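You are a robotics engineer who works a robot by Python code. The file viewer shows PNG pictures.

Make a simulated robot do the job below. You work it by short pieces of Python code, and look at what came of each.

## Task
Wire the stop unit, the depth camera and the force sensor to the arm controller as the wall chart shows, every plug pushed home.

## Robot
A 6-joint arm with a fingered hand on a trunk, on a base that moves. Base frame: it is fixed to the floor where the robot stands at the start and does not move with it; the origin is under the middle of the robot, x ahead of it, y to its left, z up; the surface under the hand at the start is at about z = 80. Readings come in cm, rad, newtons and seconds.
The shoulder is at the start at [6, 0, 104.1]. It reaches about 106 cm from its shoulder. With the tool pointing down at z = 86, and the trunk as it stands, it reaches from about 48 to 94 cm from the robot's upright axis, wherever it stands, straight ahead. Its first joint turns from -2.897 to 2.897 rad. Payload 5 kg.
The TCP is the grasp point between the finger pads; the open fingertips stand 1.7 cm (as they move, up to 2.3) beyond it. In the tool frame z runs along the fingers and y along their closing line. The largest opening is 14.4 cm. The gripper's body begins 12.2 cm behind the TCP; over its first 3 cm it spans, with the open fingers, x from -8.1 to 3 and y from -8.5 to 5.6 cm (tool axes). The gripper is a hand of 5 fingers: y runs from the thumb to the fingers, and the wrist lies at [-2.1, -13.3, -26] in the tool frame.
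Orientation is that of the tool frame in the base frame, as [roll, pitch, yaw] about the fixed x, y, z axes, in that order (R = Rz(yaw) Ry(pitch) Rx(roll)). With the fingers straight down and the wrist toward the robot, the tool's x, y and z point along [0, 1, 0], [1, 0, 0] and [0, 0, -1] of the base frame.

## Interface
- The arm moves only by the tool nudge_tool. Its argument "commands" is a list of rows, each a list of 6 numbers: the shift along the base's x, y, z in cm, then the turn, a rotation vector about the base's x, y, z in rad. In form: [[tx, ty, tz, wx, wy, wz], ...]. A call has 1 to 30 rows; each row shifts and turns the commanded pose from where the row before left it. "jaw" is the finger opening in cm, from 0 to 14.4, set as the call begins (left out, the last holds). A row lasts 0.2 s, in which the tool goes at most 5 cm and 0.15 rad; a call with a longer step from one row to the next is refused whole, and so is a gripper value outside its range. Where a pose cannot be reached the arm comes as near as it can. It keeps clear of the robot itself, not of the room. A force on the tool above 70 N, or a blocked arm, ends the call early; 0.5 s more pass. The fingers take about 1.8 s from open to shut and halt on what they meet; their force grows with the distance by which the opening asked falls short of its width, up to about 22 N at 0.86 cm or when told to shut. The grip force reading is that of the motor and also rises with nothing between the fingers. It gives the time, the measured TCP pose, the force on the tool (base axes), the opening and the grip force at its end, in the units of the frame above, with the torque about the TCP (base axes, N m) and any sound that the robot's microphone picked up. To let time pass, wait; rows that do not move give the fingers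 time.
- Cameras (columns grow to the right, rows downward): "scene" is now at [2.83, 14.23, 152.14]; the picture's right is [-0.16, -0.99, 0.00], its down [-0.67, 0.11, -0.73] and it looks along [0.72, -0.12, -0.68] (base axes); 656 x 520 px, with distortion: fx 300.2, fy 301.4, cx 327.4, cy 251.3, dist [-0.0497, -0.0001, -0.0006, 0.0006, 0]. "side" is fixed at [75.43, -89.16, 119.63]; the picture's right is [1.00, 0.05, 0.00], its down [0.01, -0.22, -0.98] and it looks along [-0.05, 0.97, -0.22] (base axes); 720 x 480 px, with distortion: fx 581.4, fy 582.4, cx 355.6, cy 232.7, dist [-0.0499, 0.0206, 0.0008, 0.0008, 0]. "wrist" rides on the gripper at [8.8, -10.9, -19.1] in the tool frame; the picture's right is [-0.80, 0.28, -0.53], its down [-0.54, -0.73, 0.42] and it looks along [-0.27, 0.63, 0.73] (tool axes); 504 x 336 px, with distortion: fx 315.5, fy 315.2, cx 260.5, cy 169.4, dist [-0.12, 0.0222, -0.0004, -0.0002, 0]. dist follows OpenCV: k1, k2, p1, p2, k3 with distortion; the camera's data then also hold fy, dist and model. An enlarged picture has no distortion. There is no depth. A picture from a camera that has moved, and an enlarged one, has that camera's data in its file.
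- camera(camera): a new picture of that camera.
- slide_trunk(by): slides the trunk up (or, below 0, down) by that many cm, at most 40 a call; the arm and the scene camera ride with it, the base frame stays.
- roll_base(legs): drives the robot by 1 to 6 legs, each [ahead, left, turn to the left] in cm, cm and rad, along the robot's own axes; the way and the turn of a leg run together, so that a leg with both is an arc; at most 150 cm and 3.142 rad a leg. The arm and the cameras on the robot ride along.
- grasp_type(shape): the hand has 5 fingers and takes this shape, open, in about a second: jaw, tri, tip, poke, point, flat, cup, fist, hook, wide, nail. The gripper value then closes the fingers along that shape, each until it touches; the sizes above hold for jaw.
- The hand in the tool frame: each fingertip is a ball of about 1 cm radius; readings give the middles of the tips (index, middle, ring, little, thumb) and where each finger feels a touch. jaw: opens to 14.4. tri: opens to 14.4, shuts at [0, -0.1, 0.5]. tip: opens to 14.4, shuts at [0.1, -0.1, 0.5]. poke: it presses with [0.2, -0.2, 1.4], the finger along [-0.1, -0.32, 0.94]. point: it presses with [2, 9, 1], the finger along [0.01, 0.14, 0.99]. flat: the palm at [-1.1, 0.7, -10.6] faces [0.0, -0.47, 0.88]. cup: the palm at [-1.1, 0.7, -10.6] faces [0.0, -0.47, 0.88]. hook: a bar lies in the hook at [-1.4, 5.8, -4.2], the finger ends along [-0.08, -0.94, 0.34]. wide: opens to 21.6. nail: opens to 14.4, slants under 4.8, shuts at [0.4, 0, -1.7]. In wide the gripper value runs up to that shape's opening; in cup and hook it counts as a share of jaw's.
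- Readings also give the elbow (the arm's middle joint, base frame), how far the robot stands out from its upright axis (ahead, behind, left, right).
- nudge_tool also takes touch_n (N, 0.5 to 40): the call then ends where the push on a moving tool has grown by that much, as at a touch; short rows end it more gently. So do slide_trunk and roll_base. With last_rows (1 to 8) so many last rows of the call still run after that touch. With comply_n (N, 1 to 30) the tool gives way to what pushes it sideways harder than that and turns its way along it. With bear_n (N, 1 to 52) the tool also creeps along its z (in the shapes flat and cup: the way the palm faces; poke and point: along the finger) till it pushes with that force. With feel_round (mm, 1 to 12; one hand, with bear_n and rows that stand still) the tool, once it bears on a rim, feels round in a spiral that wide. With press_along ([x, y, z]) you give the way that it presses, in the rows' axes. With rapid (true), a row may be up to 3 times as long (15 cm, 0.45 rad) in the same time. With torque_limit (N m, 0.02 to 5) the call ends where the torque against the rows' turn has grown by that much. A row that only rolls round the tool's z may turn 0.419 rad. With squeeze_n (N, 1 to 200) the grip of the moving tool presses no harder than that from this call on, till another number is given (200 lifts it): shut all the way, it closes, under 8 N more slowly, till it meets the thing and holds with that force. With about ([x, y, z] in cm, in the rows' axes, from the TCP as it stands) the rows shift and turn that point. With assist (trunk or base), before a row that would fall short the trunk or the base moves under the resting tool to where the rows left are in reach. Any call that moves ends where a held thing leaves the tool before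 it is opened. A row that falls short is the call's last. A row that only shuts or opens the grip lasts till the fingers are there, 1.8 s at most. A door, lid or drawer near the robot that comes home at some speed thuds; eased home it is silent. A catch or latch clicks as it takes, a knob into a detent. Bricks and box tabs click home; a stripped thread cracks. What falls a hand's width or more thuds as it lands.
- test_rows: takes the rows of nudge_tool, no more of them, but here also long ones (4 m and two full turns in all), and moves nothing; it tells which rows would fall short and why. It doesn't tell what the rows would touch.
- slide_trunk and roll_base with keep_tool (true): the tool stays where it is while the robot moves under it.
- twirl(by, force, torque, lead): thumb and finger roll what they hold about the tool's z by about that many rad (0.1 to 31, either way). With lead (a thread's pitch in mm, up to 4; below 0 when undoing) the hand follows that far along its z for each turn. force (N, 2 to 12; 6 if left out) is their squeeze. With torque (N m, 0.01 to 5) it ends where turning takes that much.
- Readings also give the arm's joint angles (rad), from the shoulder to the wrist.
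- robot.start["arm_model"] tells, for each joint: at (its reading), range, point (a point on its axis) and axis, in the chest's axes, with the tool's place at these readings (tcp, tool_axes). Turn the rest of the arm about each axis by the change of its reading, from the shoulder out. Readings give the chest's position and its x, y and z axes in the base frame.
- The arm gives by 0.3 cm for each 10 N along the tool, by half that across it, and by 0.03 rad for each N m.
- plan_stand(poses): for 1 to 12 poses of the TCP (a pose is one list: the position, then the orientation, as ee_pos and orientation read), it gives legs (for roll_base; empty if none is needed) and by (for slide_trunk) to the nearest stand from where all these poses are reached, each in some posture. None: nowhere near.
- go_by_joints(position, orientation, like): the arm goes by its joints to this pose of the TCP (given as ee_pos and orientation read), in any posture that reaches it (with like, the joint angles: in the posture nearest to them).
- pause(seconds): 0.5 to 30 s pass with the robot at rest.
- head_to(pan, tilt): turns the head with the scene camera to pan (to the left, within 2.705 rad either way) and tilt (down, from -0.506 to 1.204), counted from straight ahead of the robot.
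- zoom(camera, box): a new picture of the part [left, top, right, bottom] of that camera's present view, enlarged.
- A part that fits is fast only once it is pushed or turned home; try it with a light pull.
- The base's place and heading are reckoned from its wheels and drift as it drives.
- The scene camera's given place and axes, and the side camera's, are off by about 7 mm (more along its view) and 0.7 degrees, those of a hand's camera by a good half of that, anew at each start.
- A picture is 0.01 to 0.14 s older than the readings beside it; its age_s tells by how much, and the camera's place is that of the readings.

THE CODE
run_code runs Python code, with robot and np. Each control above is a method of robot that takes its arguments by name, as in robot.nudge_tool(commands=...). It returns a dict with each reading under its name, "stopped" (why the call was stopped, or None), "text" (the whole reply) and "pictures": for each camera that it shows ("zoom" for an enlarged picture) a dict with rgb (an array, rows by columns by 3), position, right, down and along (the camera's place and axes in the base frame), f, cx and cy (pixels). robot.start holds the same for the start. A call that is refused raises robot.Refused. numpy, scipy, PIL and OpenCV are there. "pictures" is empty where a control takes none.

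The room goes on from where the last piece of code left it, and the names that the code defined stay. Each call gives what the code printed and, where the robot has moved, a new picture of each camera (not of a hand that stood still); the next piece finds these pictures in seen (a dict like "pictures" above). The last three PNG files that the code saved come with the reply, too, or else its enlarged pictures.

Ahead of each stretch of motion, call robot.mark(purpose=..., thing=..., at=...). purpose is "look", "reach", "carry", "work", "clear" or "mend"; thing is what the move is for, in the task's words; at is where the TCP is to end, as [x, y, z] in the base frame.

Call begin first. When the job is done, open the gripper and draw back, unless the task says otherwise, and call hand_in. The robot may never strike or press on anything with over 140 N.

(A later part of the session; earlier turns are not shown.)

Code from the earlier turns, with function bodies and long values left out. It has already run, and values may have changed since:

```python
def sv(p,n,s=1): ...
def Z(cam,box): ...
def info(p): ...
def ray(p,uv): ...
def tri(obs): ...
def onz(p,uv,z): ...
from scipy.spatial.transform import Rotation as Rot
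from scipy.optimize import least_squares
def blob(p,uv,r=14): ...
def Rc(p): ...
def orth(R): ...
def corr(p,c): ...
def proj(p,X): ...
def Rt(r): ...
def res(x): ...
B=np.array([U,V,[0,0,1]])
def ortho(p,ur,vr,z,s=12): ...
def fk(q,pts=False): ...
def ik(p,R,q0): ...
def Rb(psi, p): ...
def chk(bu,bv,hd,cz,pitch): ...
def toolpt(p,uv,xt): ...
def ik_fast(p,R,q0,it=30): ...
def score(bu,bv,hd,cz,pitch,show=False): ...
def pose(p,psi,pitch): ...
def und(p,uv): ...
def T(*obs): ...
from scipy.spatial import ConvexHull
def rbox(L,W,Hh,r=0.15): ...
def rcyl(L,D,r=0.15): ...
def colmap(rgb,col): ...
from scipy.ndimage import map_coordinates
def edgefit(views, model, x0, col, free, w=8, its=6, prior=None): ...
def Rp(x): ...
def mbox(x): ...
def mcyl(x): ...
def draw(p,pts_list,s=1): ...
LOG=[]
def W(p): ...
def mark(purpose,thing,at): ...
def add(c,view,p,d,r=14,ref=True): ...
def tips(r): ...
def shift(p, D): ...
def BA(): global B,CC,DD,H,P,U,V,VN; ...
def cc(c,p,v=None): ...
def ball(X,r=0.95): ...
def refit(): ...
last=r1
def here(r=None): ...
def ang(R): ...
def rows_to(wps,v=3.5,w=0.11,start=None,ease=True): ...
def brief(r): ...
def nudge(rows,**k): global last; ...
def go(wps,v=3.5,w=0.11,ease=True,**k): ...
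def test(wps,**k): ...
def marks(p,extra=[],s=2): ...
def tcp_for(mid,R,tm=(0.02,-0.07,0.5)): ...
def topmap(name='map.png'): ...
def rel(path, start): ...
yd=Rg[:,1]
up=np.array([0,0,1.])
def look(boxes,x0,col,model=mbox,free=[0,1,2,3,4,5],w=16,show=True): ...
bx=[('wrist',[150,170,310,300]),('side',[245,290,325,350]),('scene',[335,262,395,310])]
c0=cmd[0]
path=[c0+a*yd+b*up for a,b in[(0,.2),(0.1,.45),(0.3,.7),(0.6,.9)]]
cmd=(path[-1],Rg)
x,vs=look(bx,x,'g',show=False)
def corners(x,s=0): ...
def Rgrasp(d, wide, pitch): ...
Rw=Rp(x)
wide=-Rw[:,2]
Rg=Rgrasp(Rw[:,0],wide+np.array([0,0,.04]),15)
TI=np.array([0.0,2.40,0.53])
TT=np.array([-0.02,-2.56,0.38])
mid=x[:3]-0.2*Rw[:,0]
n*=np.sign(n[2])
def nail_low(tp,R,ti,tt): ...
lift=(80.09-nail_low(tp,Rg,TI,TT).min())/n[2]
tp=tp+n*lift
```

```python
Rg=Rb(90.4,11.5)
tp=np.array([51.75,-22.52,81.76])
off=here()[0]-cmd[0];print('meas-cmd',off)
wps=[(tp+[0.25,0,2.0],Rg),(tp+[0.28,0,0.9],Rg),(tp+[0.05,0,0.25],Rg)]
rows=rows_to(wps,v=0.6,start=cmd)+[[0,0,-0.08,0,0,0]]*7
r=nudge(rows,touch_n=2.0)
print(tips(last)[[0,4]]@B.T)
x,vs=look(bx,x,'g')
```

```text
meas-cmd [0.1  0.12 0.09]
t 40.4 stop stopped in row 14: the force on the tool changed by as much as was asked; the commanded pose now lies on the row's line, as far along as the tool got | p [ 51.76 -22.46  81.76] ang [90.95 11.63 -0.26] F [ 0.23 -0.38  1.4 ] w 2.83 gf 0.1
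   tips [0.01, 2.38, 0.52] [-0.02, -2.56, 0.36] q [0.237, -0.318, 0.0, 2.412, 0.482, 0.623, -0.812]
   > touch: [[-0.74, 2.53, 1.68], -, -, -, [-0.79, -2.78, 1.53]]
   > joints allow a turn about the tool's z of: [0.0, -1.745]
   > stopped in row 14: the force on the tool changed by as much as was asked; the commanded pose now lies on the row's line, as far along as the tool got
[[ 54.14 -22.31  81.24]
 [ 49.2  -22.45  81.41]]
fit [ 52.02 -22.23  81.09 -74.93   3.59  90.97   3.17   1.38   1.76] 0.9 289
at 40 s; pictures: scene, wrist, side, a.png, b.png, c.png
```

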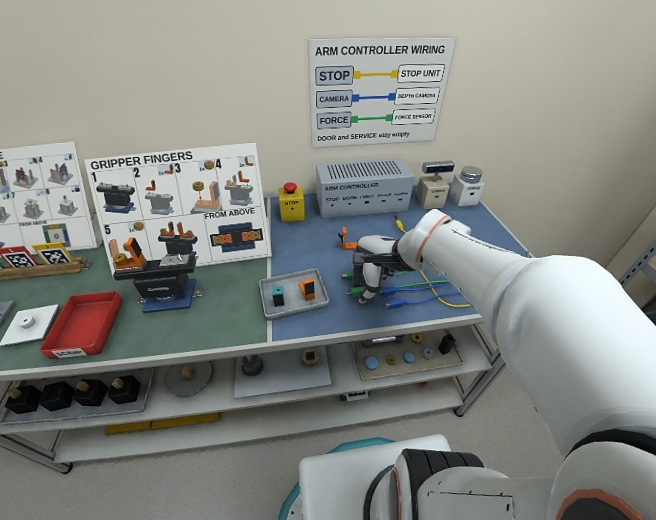

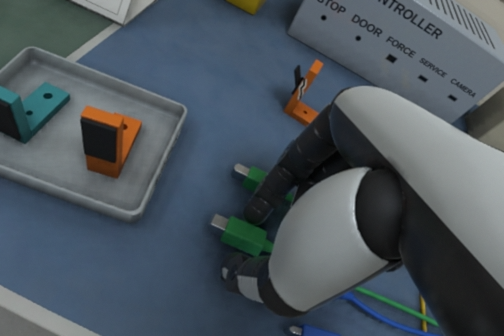

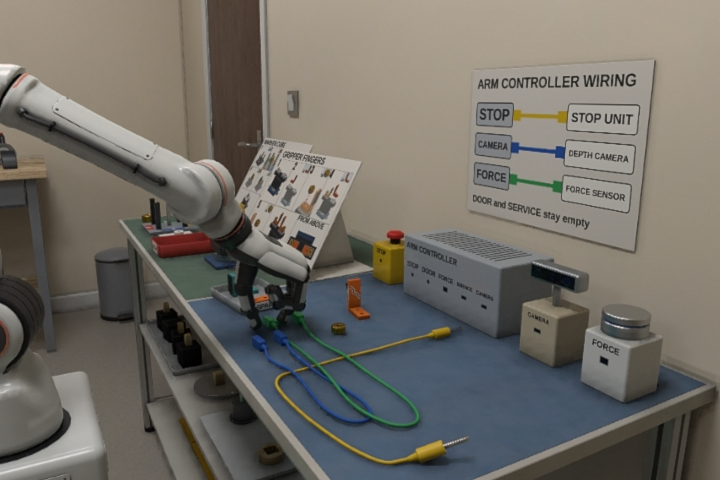

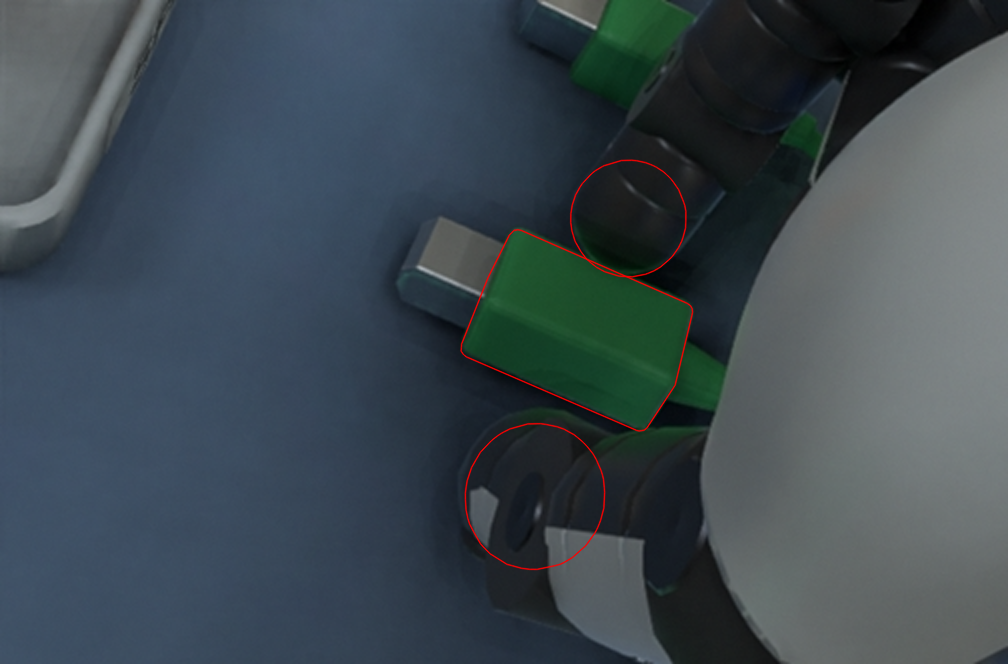

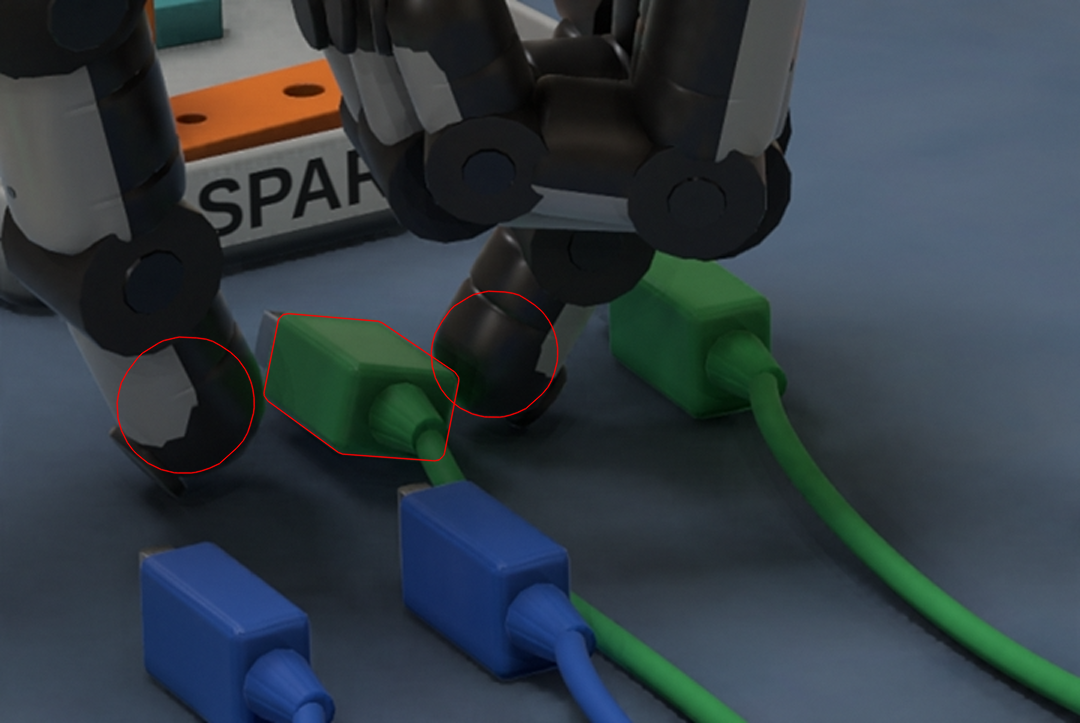

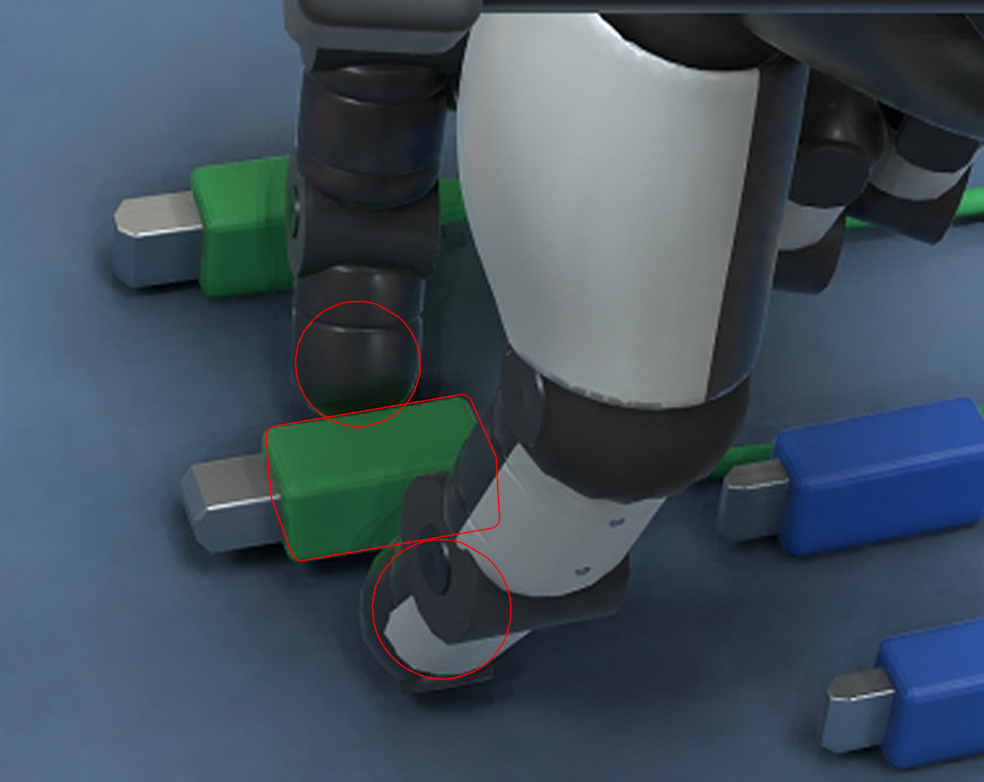

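```python
r=nudge([[0,0,0,0,0,0]],jaw=0,squeeze_n=6)
print(tips(last)[[0,4]]@B.T)
x0=x.copy();x0[0]-=.25;x0[2]-=.15;x0[3]=-86
x,vs=look(bx,x0,'g')
```

```text
t 41.1 stop None | p [ 51.78 -22.48  81.79] ang [90.92 11.63 -0.15] F [ 0.31 -1.02  2.  ] w 1.38 gf 1.0
   tips [0.14, 1.63, 0.57] [-0.01, -1.98, 0.36] q [0.237, -0.319, 0.0, 2.412, 0.48, 0.623, -0.813]
   > mean force: [-0.27, 0.1, 1.87]
   > touch: [[-0.46, 1.62, 1.27], -, -, -, [-0.25, -1.3, 0.78]]
   > joints allow a turn about the tool's z of: [0.0, -1.745]
[[ 53.4  -22.2   81.26]
 [ 49.79 -22.45  81.44]]
fit [ 51.75 -22.21  80.91 -91.5    5.35  88.85   3.17   1.38   1.76] 1.15 249
at 41 s; pictures: scene, wrist, side, a.png, b.png, c.png
```

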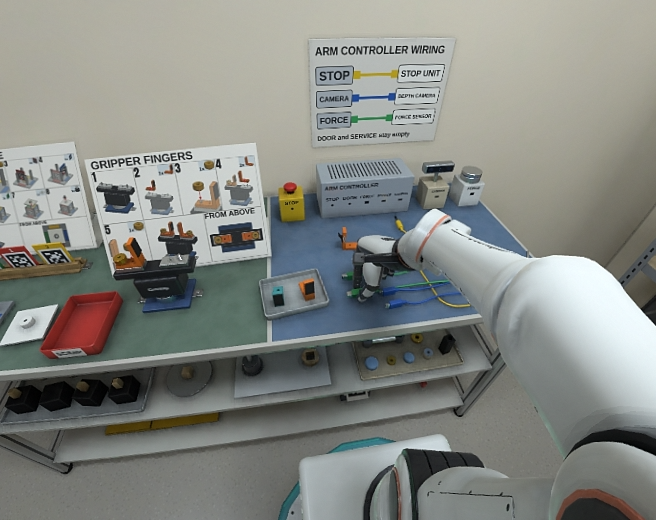

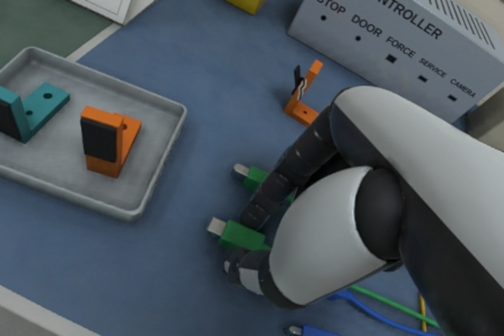

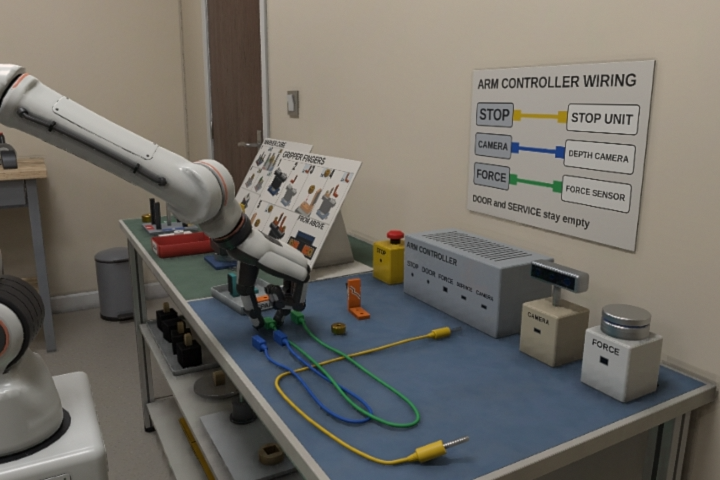

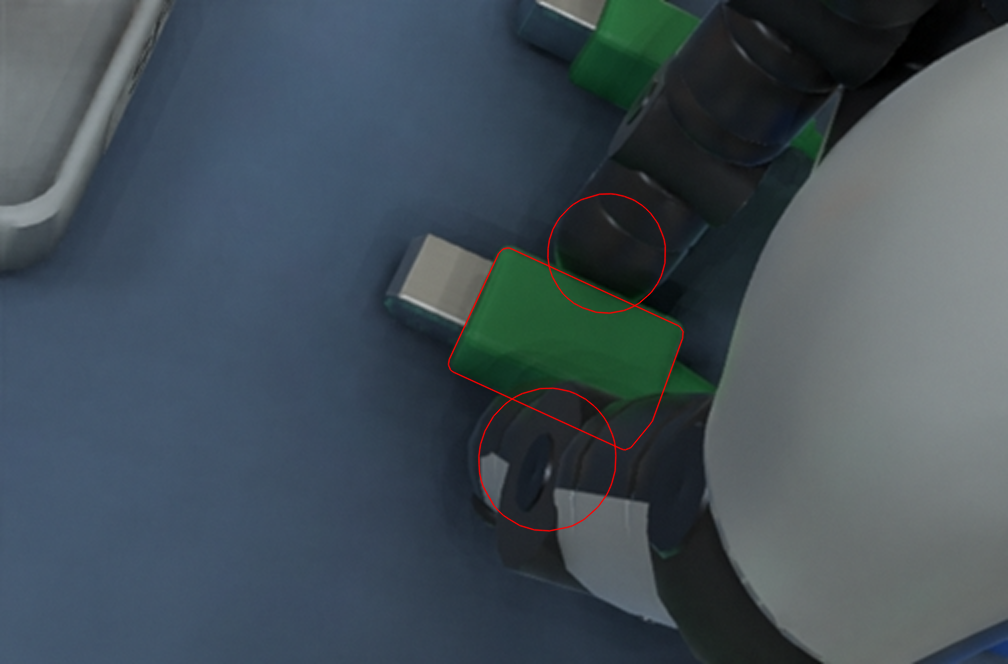

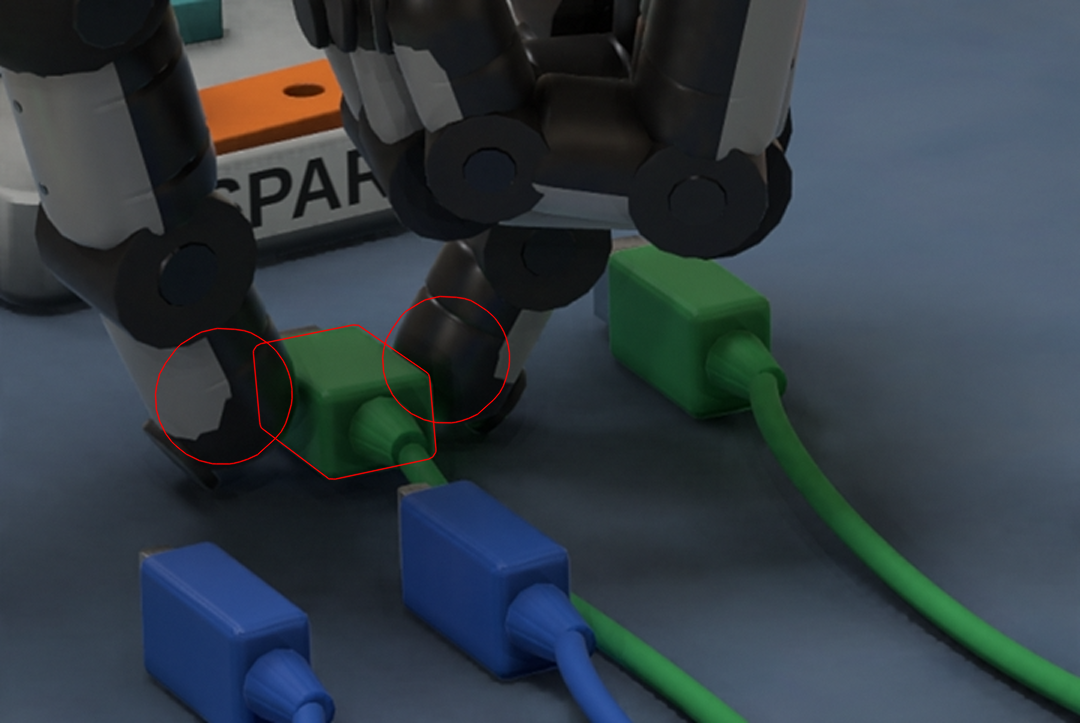

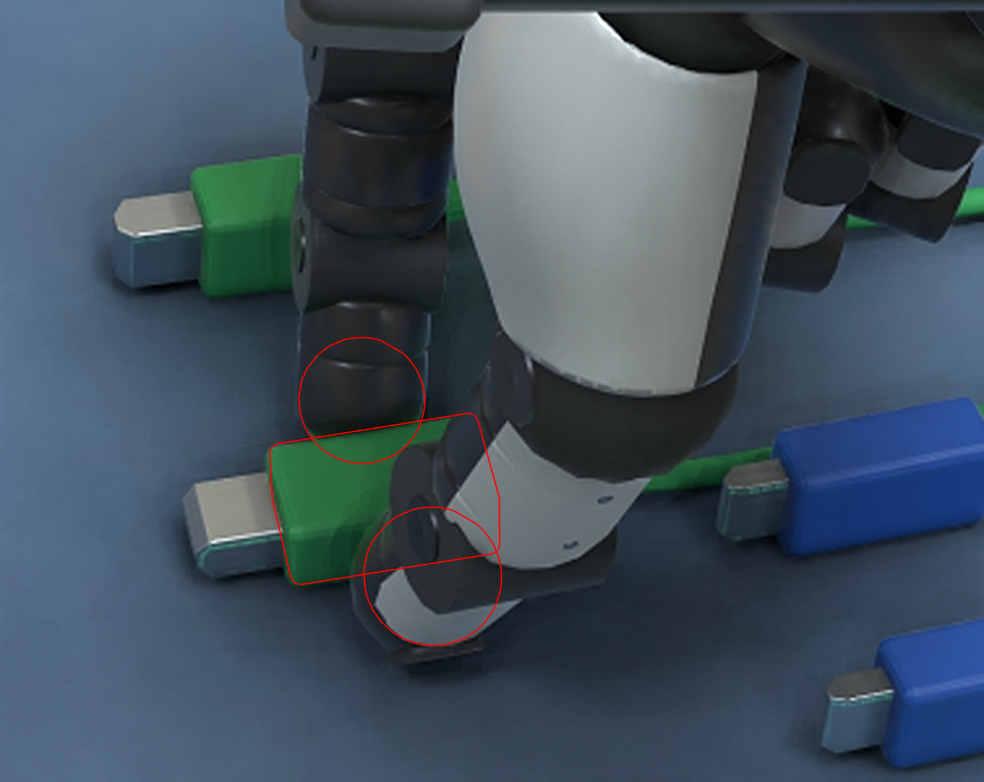

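```python
mark('carry','green plug to the force sensor',(78,-67.8,86))
r=nudge([[0,0,0,0,0,0]]*2,jaw=0,squeeze_n=18)
p0,R0=here()
r=go([(p0+[0.2,-0.6,4],R0)],v=1.2)
bx2=[('wrist',[180,185,290,275]),('side',[245,270,305,320]),('scene',[338,255,388,300])]
x0=x.copy();x0[:3]+=here()[0]-p0
x,vs=look(bx2,x0,'g')
```

```text
t 42.0 stop None | p [ 51.76 -22.47  81.73] ang [90.95 11.63 -0.26] F [-0.17  0.11  0.6 ] w 1.31 gf 10.5
   tips [0.33, 1.49, 0.59] [0.03, -1.82, 0.35] q [0.237, -0.318, 0.0, 2.412, 0.482, 0.621, -0.813]
   > mean force: [-0.02, -0.29, 1.4]
   > touch: [[0.18, 0.83, 0.56], -, -, -, [0.09, -0.99, 0.33]]
   > joints allow a turn about the tool's z of: [0.0, -1.745]
t 43.9 stop None | p [ 52.08 -23.14  85.67] ang [90.82 11.75 -0.2 ] F [-0.18 -0.48 -0.3 ] w 1.26 gf 7.5
   tips [0.15, 1.49, 0.62] [0.02, -1.85, 0.48] q [0.257, -0.354, 0.0, 2.337, 0.368, 0.742, -0.757]
   > touch: [[0.15, 0.75, 0.58], -, -, -, [0.02, -0.99, 0.42]]
   > joints allow a turn about the tool's z of: [0.0, -1.745]
fit [ 51.9  -22.8   84.89 -86.58   3.31  93.31   3.17   1.38   1.76] 1.46 261
at 44 s; pictures: scene, wrist, side, a.png, b.png, c.png
```

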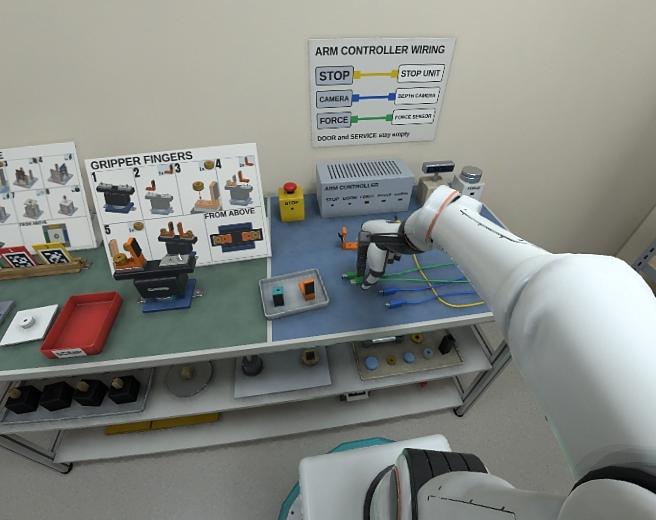

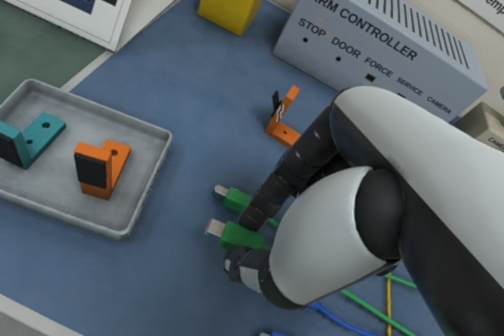

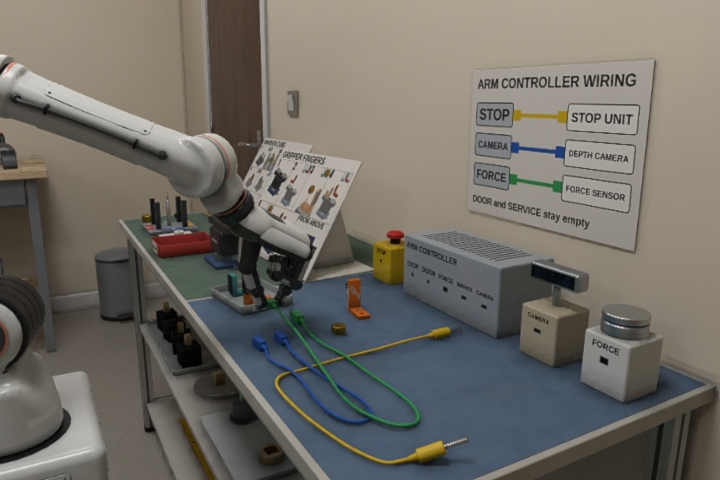

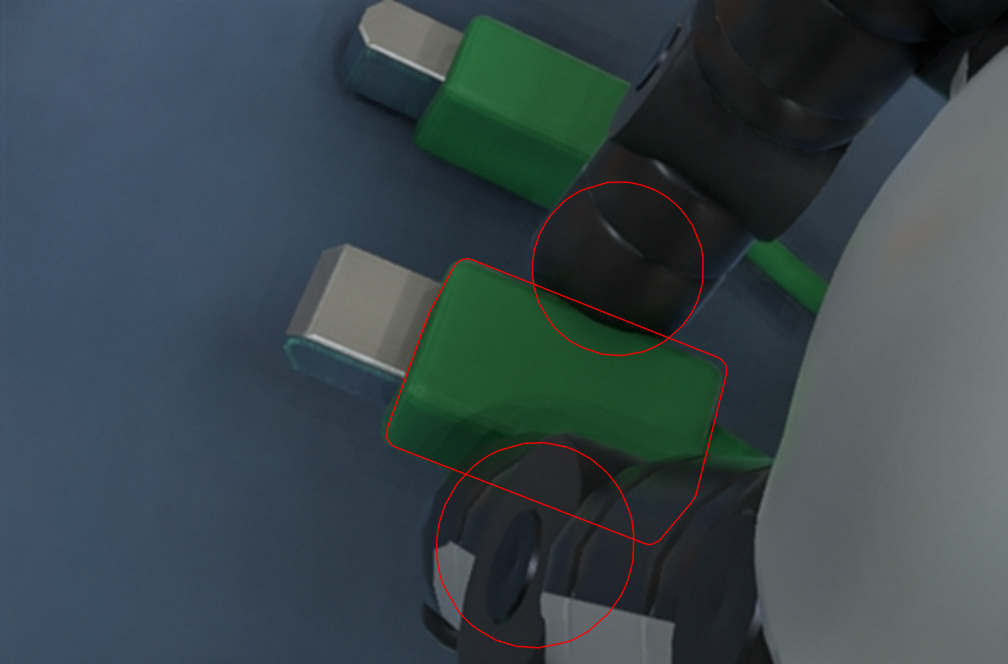

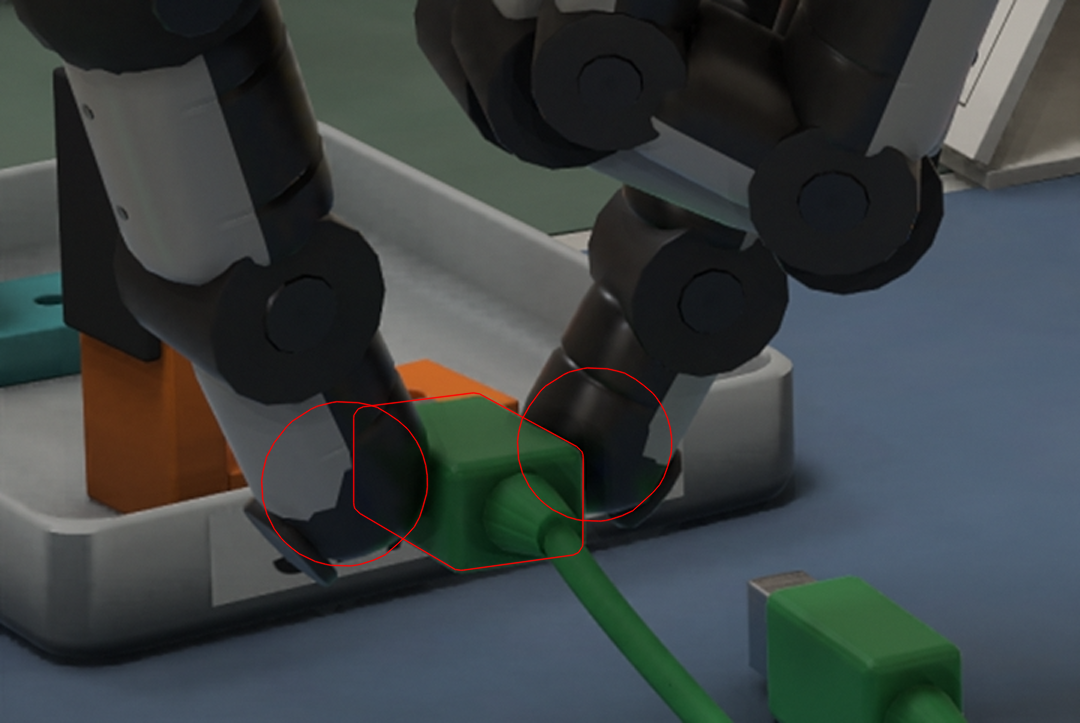

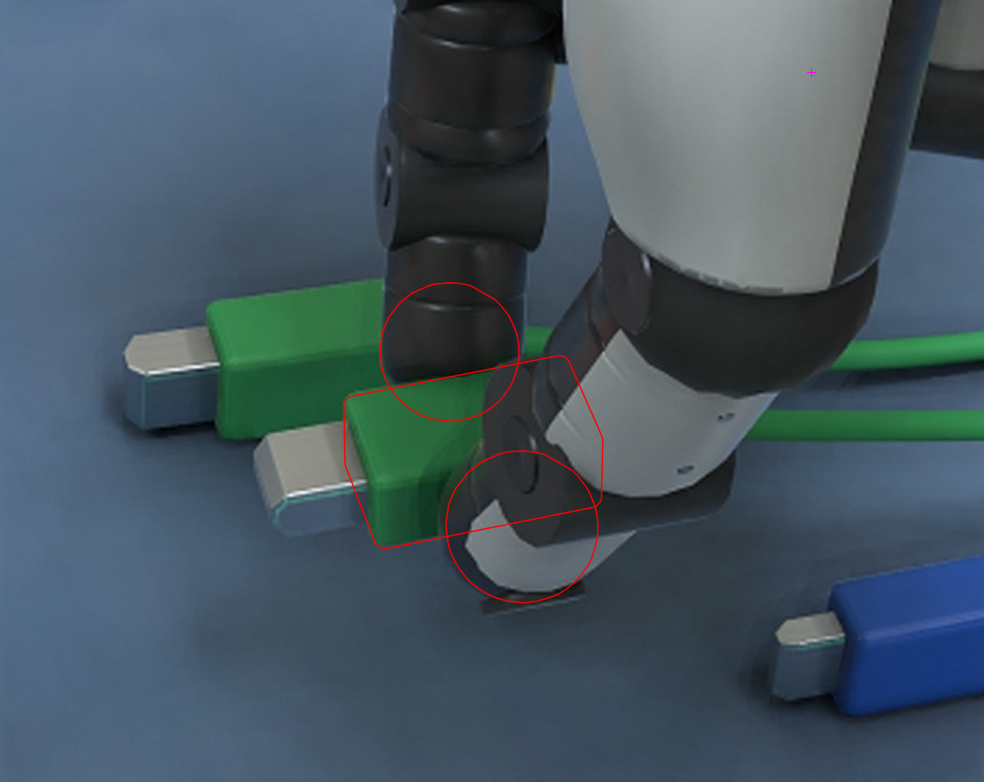

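```python
CT=[]
for rr in [robot.start]+LOG:
    if 'wrist' in rr['pictures']:
        pw=rr['pictures']['wrist'];R=Rt(rr);CT.append(np.r_[R.T@(pw['position']-np.array(rr['ee_pos'])),Rot.from_matrix(R.T@orth(Rc(pw))).as_rotvec()])
CT=np.array(CT);print(len(CT));
np.set_printoptions(precision=3);print(CT.mean(0),CT.std(0));print(CT[-6:])
pw=vs[0];R=Rt(last);raw=seen['wrist'];print(np.r_[R.T@(raw['position']-np.array(last['ee_pos'])),Rot.from_matrix(R.T@orth(Rc(raw))).as_rotvec()])
np.set_printoptions(precision=2)
sv(vs[0]['rgb'][0:260,120:380],'a.png',4);sv(vs[2]['rgb'][200:390,60:300],'b.png',4)
```

```text
1
[  8.859 -10.948 -18.966  -0.614   0.801   2.481] [0. 0. 0. 0. 0. 0.]
[[  8.859 -10.948 -18.966  -0.614   0.801   2.481]]
[  8.809 -10.847 -19.221  -0.611   0.799   2.482]
at 44 s; pictures: a.png, b.png
```

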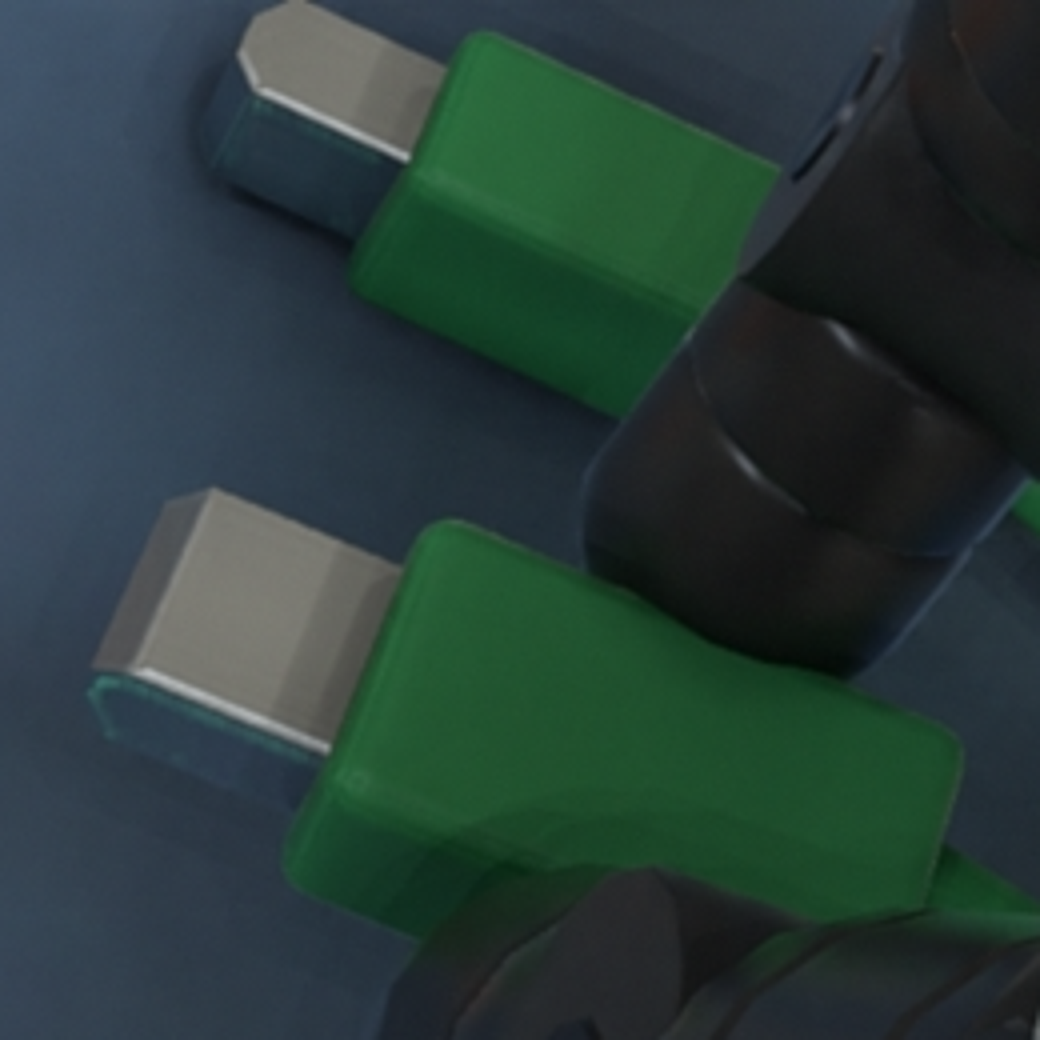

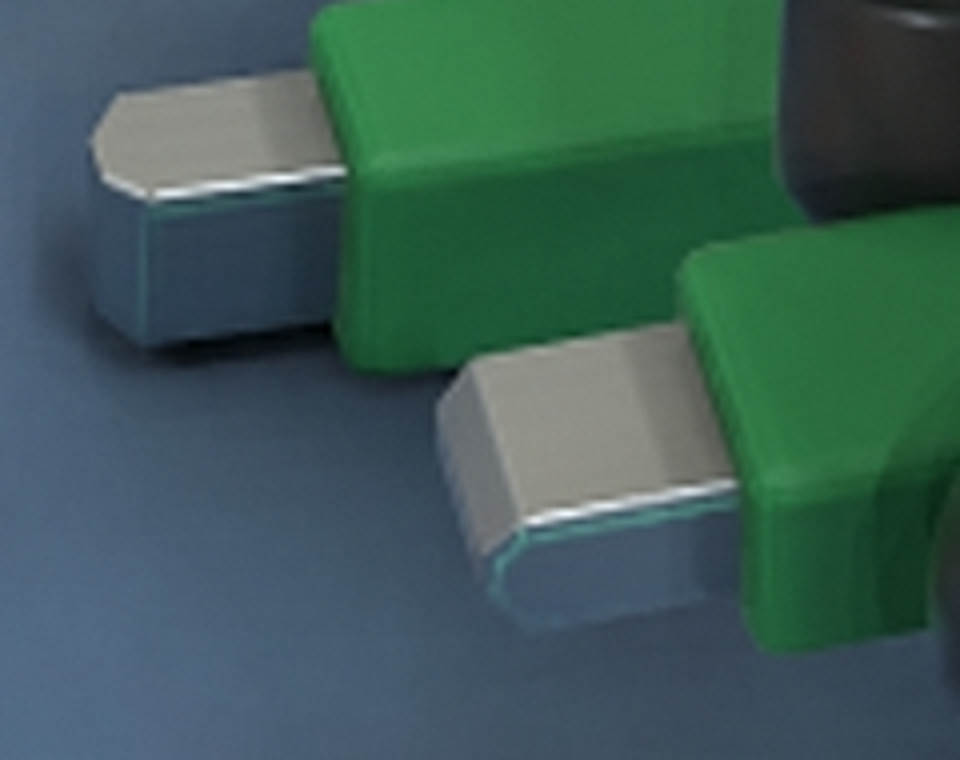

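```python
def edgemeas(p,m,M,w=6):
    q=proj(p,M);h=ConvexHull(q).vertices;out=[]
    for i,j in zip(h,np.roll(h,-1)):
        e=q[j]-q[i];l=np.linalg.norm(e)
        if l<1e-6: continue
        n=np.array([e[1],-e[0]])/l;k=int(l/3+np.random.rand())
        for a in (np.arange(k)+.5)/max(k,1):
            c=q[i]+a*e;ts=np.arange(-w,w+.01,.5);pts=c+ts[:,None]*n
            if pts.min()<1 or pts[:,0].max()>m.shape[1]-2 or pts[:,1].max()>m.shape[0]-2: continue
            v=map_coordinates(m,[pts[:,1],pts[:,0]],order=1);g=-np.gradient(v)
            if v[:4].mean()-v[-4:].mean()<0.06: continue
            kk=np.argmax(g);lo,hi=max(0,kk-4),min(len(g),kk+5);gg=np.clip(g[lo:hi],0,None)
            t=c+n*(gg@ts[lo:hi]/gg.sum())
            o=(t+n*4).round().astype(int).clip(0,[m.shape[1]-1,m.shape[0]-1])
            if p['rgb'][o[1],o[0]].astype(int).sum()<DARK: continue
            out.append((i,j,a,n,t))
    return out
DARK=125
def mv(p,s):
    q=dict(p);q['position']=p['position']+p['right']*s[0]+p['down']*s[1];return q
def fullfit(views,model,x0,col,picks=[],dims=None,freed=False,free=[0,1,2,3,4,5],ws=(12,7,5,4),sig=0.06,ptf=None):
    x=np.array(x0,float);maps=[colmap(p['rgb'],col) for p in views];S=np.zeros((len(views),2));dm=np.array(dims if dims is not None else [],float)
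    nf=len(free);nv=2*len(views)
    for w in ws:
        ME=[edgemeas(mv(p,s),m,model(x),w) for p,m,s in zip(views,maps,S)]
        def f(y):
            xx=x.copy();xx[free]=y[:nf];SS=y[nf:nf+nv].reshape(-1,2);dd=y[nf+nv:] if freed else dm;M=model(xx);e=[]
            for p,s,me in zip(views,SS,ME):
                Q=proj(mv(p,s),M);e+=[0.5*((Q[i]*(1-a)+Q[j]*a-t)@n) for i,j,a,n,t in me]
            for vi,key,uv in picks: e+=list(proj(mv(views[vi],SS[vi]),((ptf or tpt)(key,dd)@Rp(xx).T+xx[:3])@B)-uv)
            return np.r_[e,SS.ravel()/sig*0.7]
        s=least_squares(f,np.r_[x[free],S.ravel(),dm if freed else []],loss='soft_l1',f_scale=0.7)
        x[free]=s.x[:nf];S=s.x[nf:nf+nv].reshape(-1,2)
        if freed: dm=s.x[nf+nv:]
    sd=np.sqrt(np.diag(np.linalg.pinv(s.jac.T@s.jac)))
    print('fit',x,'sd',sd[:nf],'shift',S.ravel(),'n',[len(m) for m in ME],'med',round(np.median(np.abs(s.fun)),2),dm if freed else '')
    return x,[mv(p,s) for p,s in zip(views,S)],dm
# flat plug frame: x axis, y left, z up; body sizes L,W,H
def tpt(key,d):
    Wd,Th,L,cl,ch=d;a,b,c=key
    return np.array([L-(0 if a=='t' else cl),Wd/2*(1 if b=='l' else -1),(Th/2-(ch if a=='t' else 0))*(1 if c=='u' else -1)])
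def tongue(x,d):
    Wd,Th,L,cl,ch=d
    pts=[tpt(a+b+c,d) for a in'ts' for b in'lr' for c in'ud']+[[1.58,j*Wd/2,k*Th/2] for j in(-1,1) for k in(-1,1)]
    return (np.array(pts)@Rp(x).T+x[:3])@B
def cp(o,s): return lambda X,Y:np.array([(X+.5)/s-.5+o[0],(Y+.5)/s-.5+o[1]])
a_=cp((120,0),4);b_=cp((60,200),4)
picks=[(0,'sru',a_(213,488)),(0,'slu',a_(139,673)),(0,'tru',a_(165,503)),(0,'tlu',a_(96,672)),(0,'tld',a_(89,698)),(0,'sld',a_(110,738)),
(2,'sru',b_(474,357)),(2,'slu',b_(524,528)),(2,'tru',b_(437,405)),(2,'tlu',b_(490,562)),(2,'tld',b_(492,600)),(2,'sld',b_(533,633))]
x0=np.r_[x[:3],2,3,92,3.17,1.77,1.38]
xg,vv,dG_=fullfit(vs,mbox,x0,'g',picks,[1.2,.8,2.9,.25,.25],True)
for v_,n in zip(vv,'abc'): sv(draw(v_,[mbox(xg),tongue(xg,dG_)],2 if n=='a' else 1.5),n+'.png')
p,R=here();print('in tool',R.T@(xg[:3]-p),Rot.from_matrix(R.T@Rp(xg)).as_euler('xyz',degrees=True))
```

```text
fit [ 51.99 -22.83  84.72   5.52   4.49  91.08   3.17   1.77   1.38] sd [0.08 0.09 0.1  1.28 0.44 0.36] shift [ 0.05 -0.04  0.06  0.14 -0.05  0.06] n [78, 42, 35] med 0.25 [1.18 0.79 2.91 0.2  0.27]
in tool [ 0.12 -0.08  0.99] [-174.63  -16.23   -0.25]
at 44 s; pictures: a.png, b.png, c.png
```

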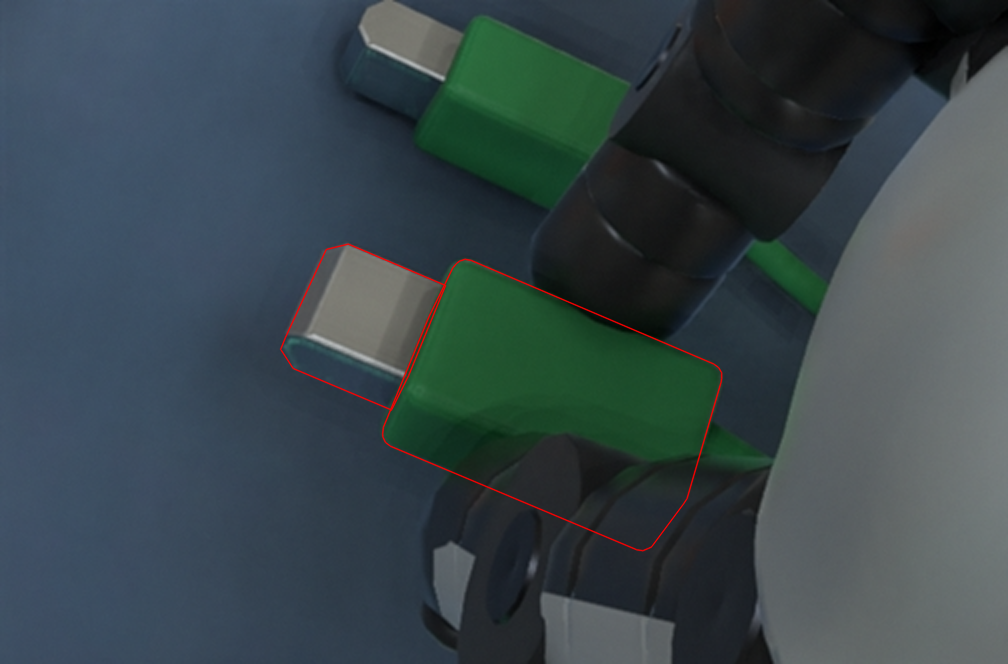

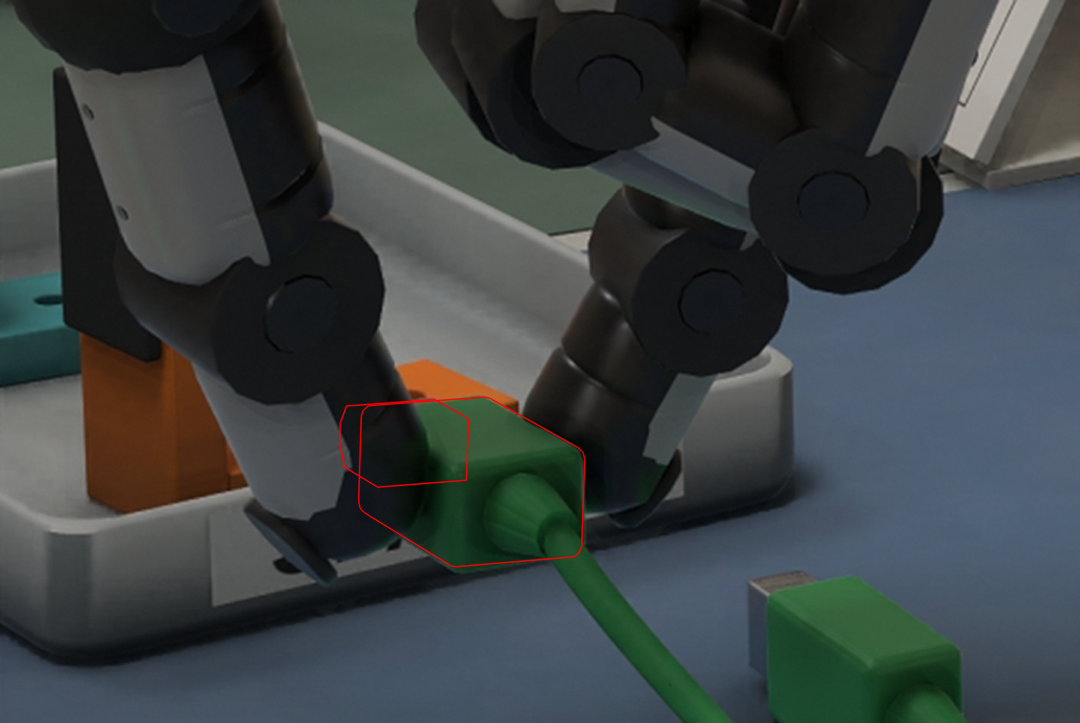

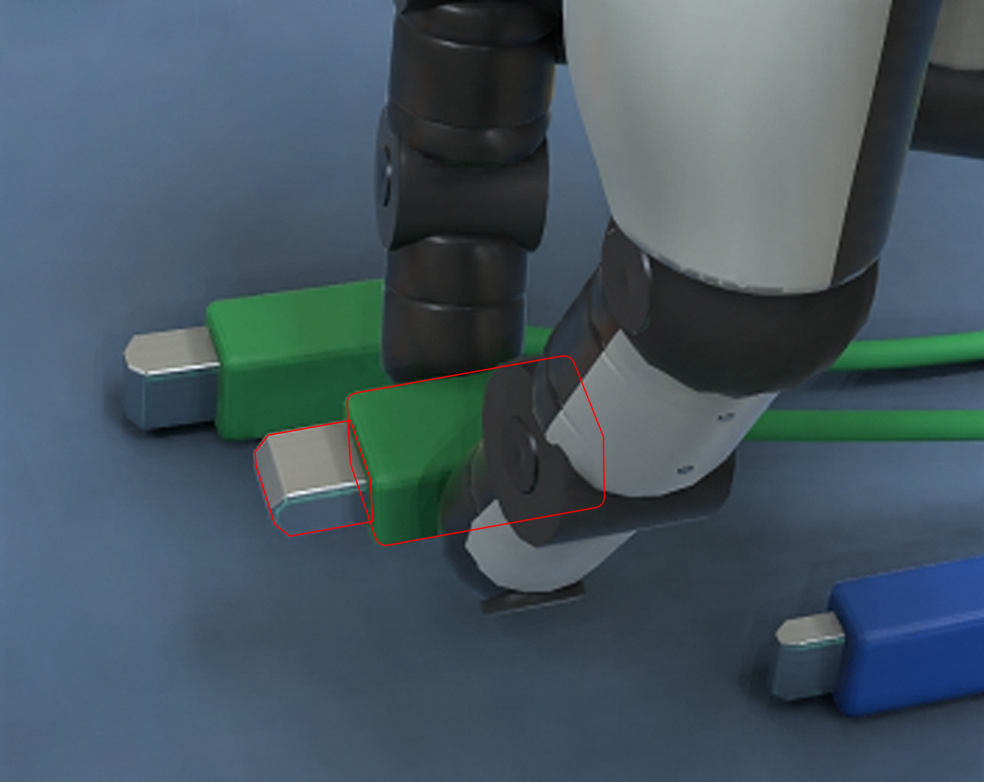

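```python
def mv(p,s):
    q=dict(p);q['position']=p['position']+p['right']*s[0]+p['down']*s[1]+p['along']*s[2];return q
def kind(p):
    w=p['rgb'].shape[1];return 'wrist' if w==504 else('side' if w==720 else 'scene')
SIG={'wrist':[.07,.07,.6],'side':[.02,.02,1.0],'scene':[.06,.06,1.0]}
def fullfit(views,model,x0,col,picks=[],dims=None,freed=False,free=[0,1,2,3,4,5],ws=(12,7,5,4),ptf=None,pw=0.5):
    x=np.array(x0,float);maps=[colmap(p['rgb'],col) for p in views];S=np.zeros((len(views),3));dm=np.array(dims if dims is not None else [],float)
    nf=len(free);nv=3*len(views);sg=np.array([SIG[kind(p)] for p in views])
    for w in ws:
        ME=[edgemeas(mv(p,s),m,model(x),w) for p,m,s in zip(views,maps,S)]
        def f(y):
            xx=x.copy();xx[free]=y[:nf];SS=y[nf:nf+nv].reshape(-1,3);dd=y[nf+nv:] if freed else dm;M=model(xx);e=[]
            for p,s,me in zip(views,SS,ME):
                Q=proj(mv(p,s),M);e+=[0.7*((Q[i]*(1-a)+Q[j]*a-t)@n) for i,j,a,n,t in me]
            for vi,key,uv in picks: e+=list(pw*(proj(mv(views[vi],SS[vi]),((ptf or tpt)(key,dd)@Rp(xx).T+xx[:3])@B)-uv))
            return np.r_[e,(SS/sg).ravel()*0.7]
        s=least_squares(f,np.r_[x[free],S.ravel(),dm if freed else []],loss='soft_l1',f_scale=0.7)
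        x[free]=s.x[:nf];S=s.x[nf:nf+nv].reshape(-1,3)
        if freed: dm=s.x[nf+nv:]
    sd=np.sqrt(np.diag(np.linalg.pinv(s.jac.T@s.jac)))
    print('fit',x,'sd',sd[:nf],'\n shift',S.ravel(),'n',[len(m) for m in ME],'med',round(np.median(np.abs(s.fun)),2),dm if freed else '')
    return x,[mv(p,s) for p,s in zip(views,S)],dm
DARK=95
x0=np.r_[x[:3],2,3,92,3.17,1.77,1.38]
xg,vv,dG_=fullfit(vs,mbox,x0,'g',picks,[1.2,.8,2.9,.25,.25],True)
sv(draw(vv[1],[mbox(xg),tongue(xg,dG_)],1.5),'b.png')
def inhand(x):
    p,R=here();t=R.T@(x[:3]-p);Rr=R.T@Rp(x);print('in tool',t,Rot.from_matrix(Rr).as_euler('xyz',degrees=True));return t,Rr
IH=inhand(xg);wref=vs[0]
def tool_for(IH,centre,Rplug=np.eye(3)):
    R=Rplug@IH[1].T;return np.array(centre,float)-R@IH[0],R
S=B@P['forceU'];pre=tool_for(IH,S-[2.9+2.0,0,0]);print(pre[0],ang(pre[1]))
wps=[((54,-31,93),Rb(72,13)),((62,-50,95),Rb(32,15)),((72,-65,89.5),pre[1]),pre]
test(wps,v=3.0)
```

```text
fit [ 51.89 -22.84  84.86   5.47   4.28  90.95   3.17   1.77   1.38] sd [0.09 0.09 0.07 1.06 0.4  0.33] 
 shift [ 0.09 -0.05 -0.23 -0.   -0.   -0.27 -0.02  0.06  0.12] n [82, 53, 38] med 0.36 [1.2  0.73 2.93 0.2  0.25]
in tool [ 0.14 -0.18  0.86] [-174.71  -16.03   -0.12]
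[ 78.68 -67.9   85.84] [-0.11 16.04  5.26]
every row is in reach
fingertips at the last pose, as now bent (base frame): [[103.7, -17.1, 85.5], [99.2, -16.9, 93.5], [96.9, -17.9, 93.8], [95.2, -18.7, 94.1], [101.8, -14.3, 85.4]]
at 44 s; pictures: scene, wrist, side, b.png
```

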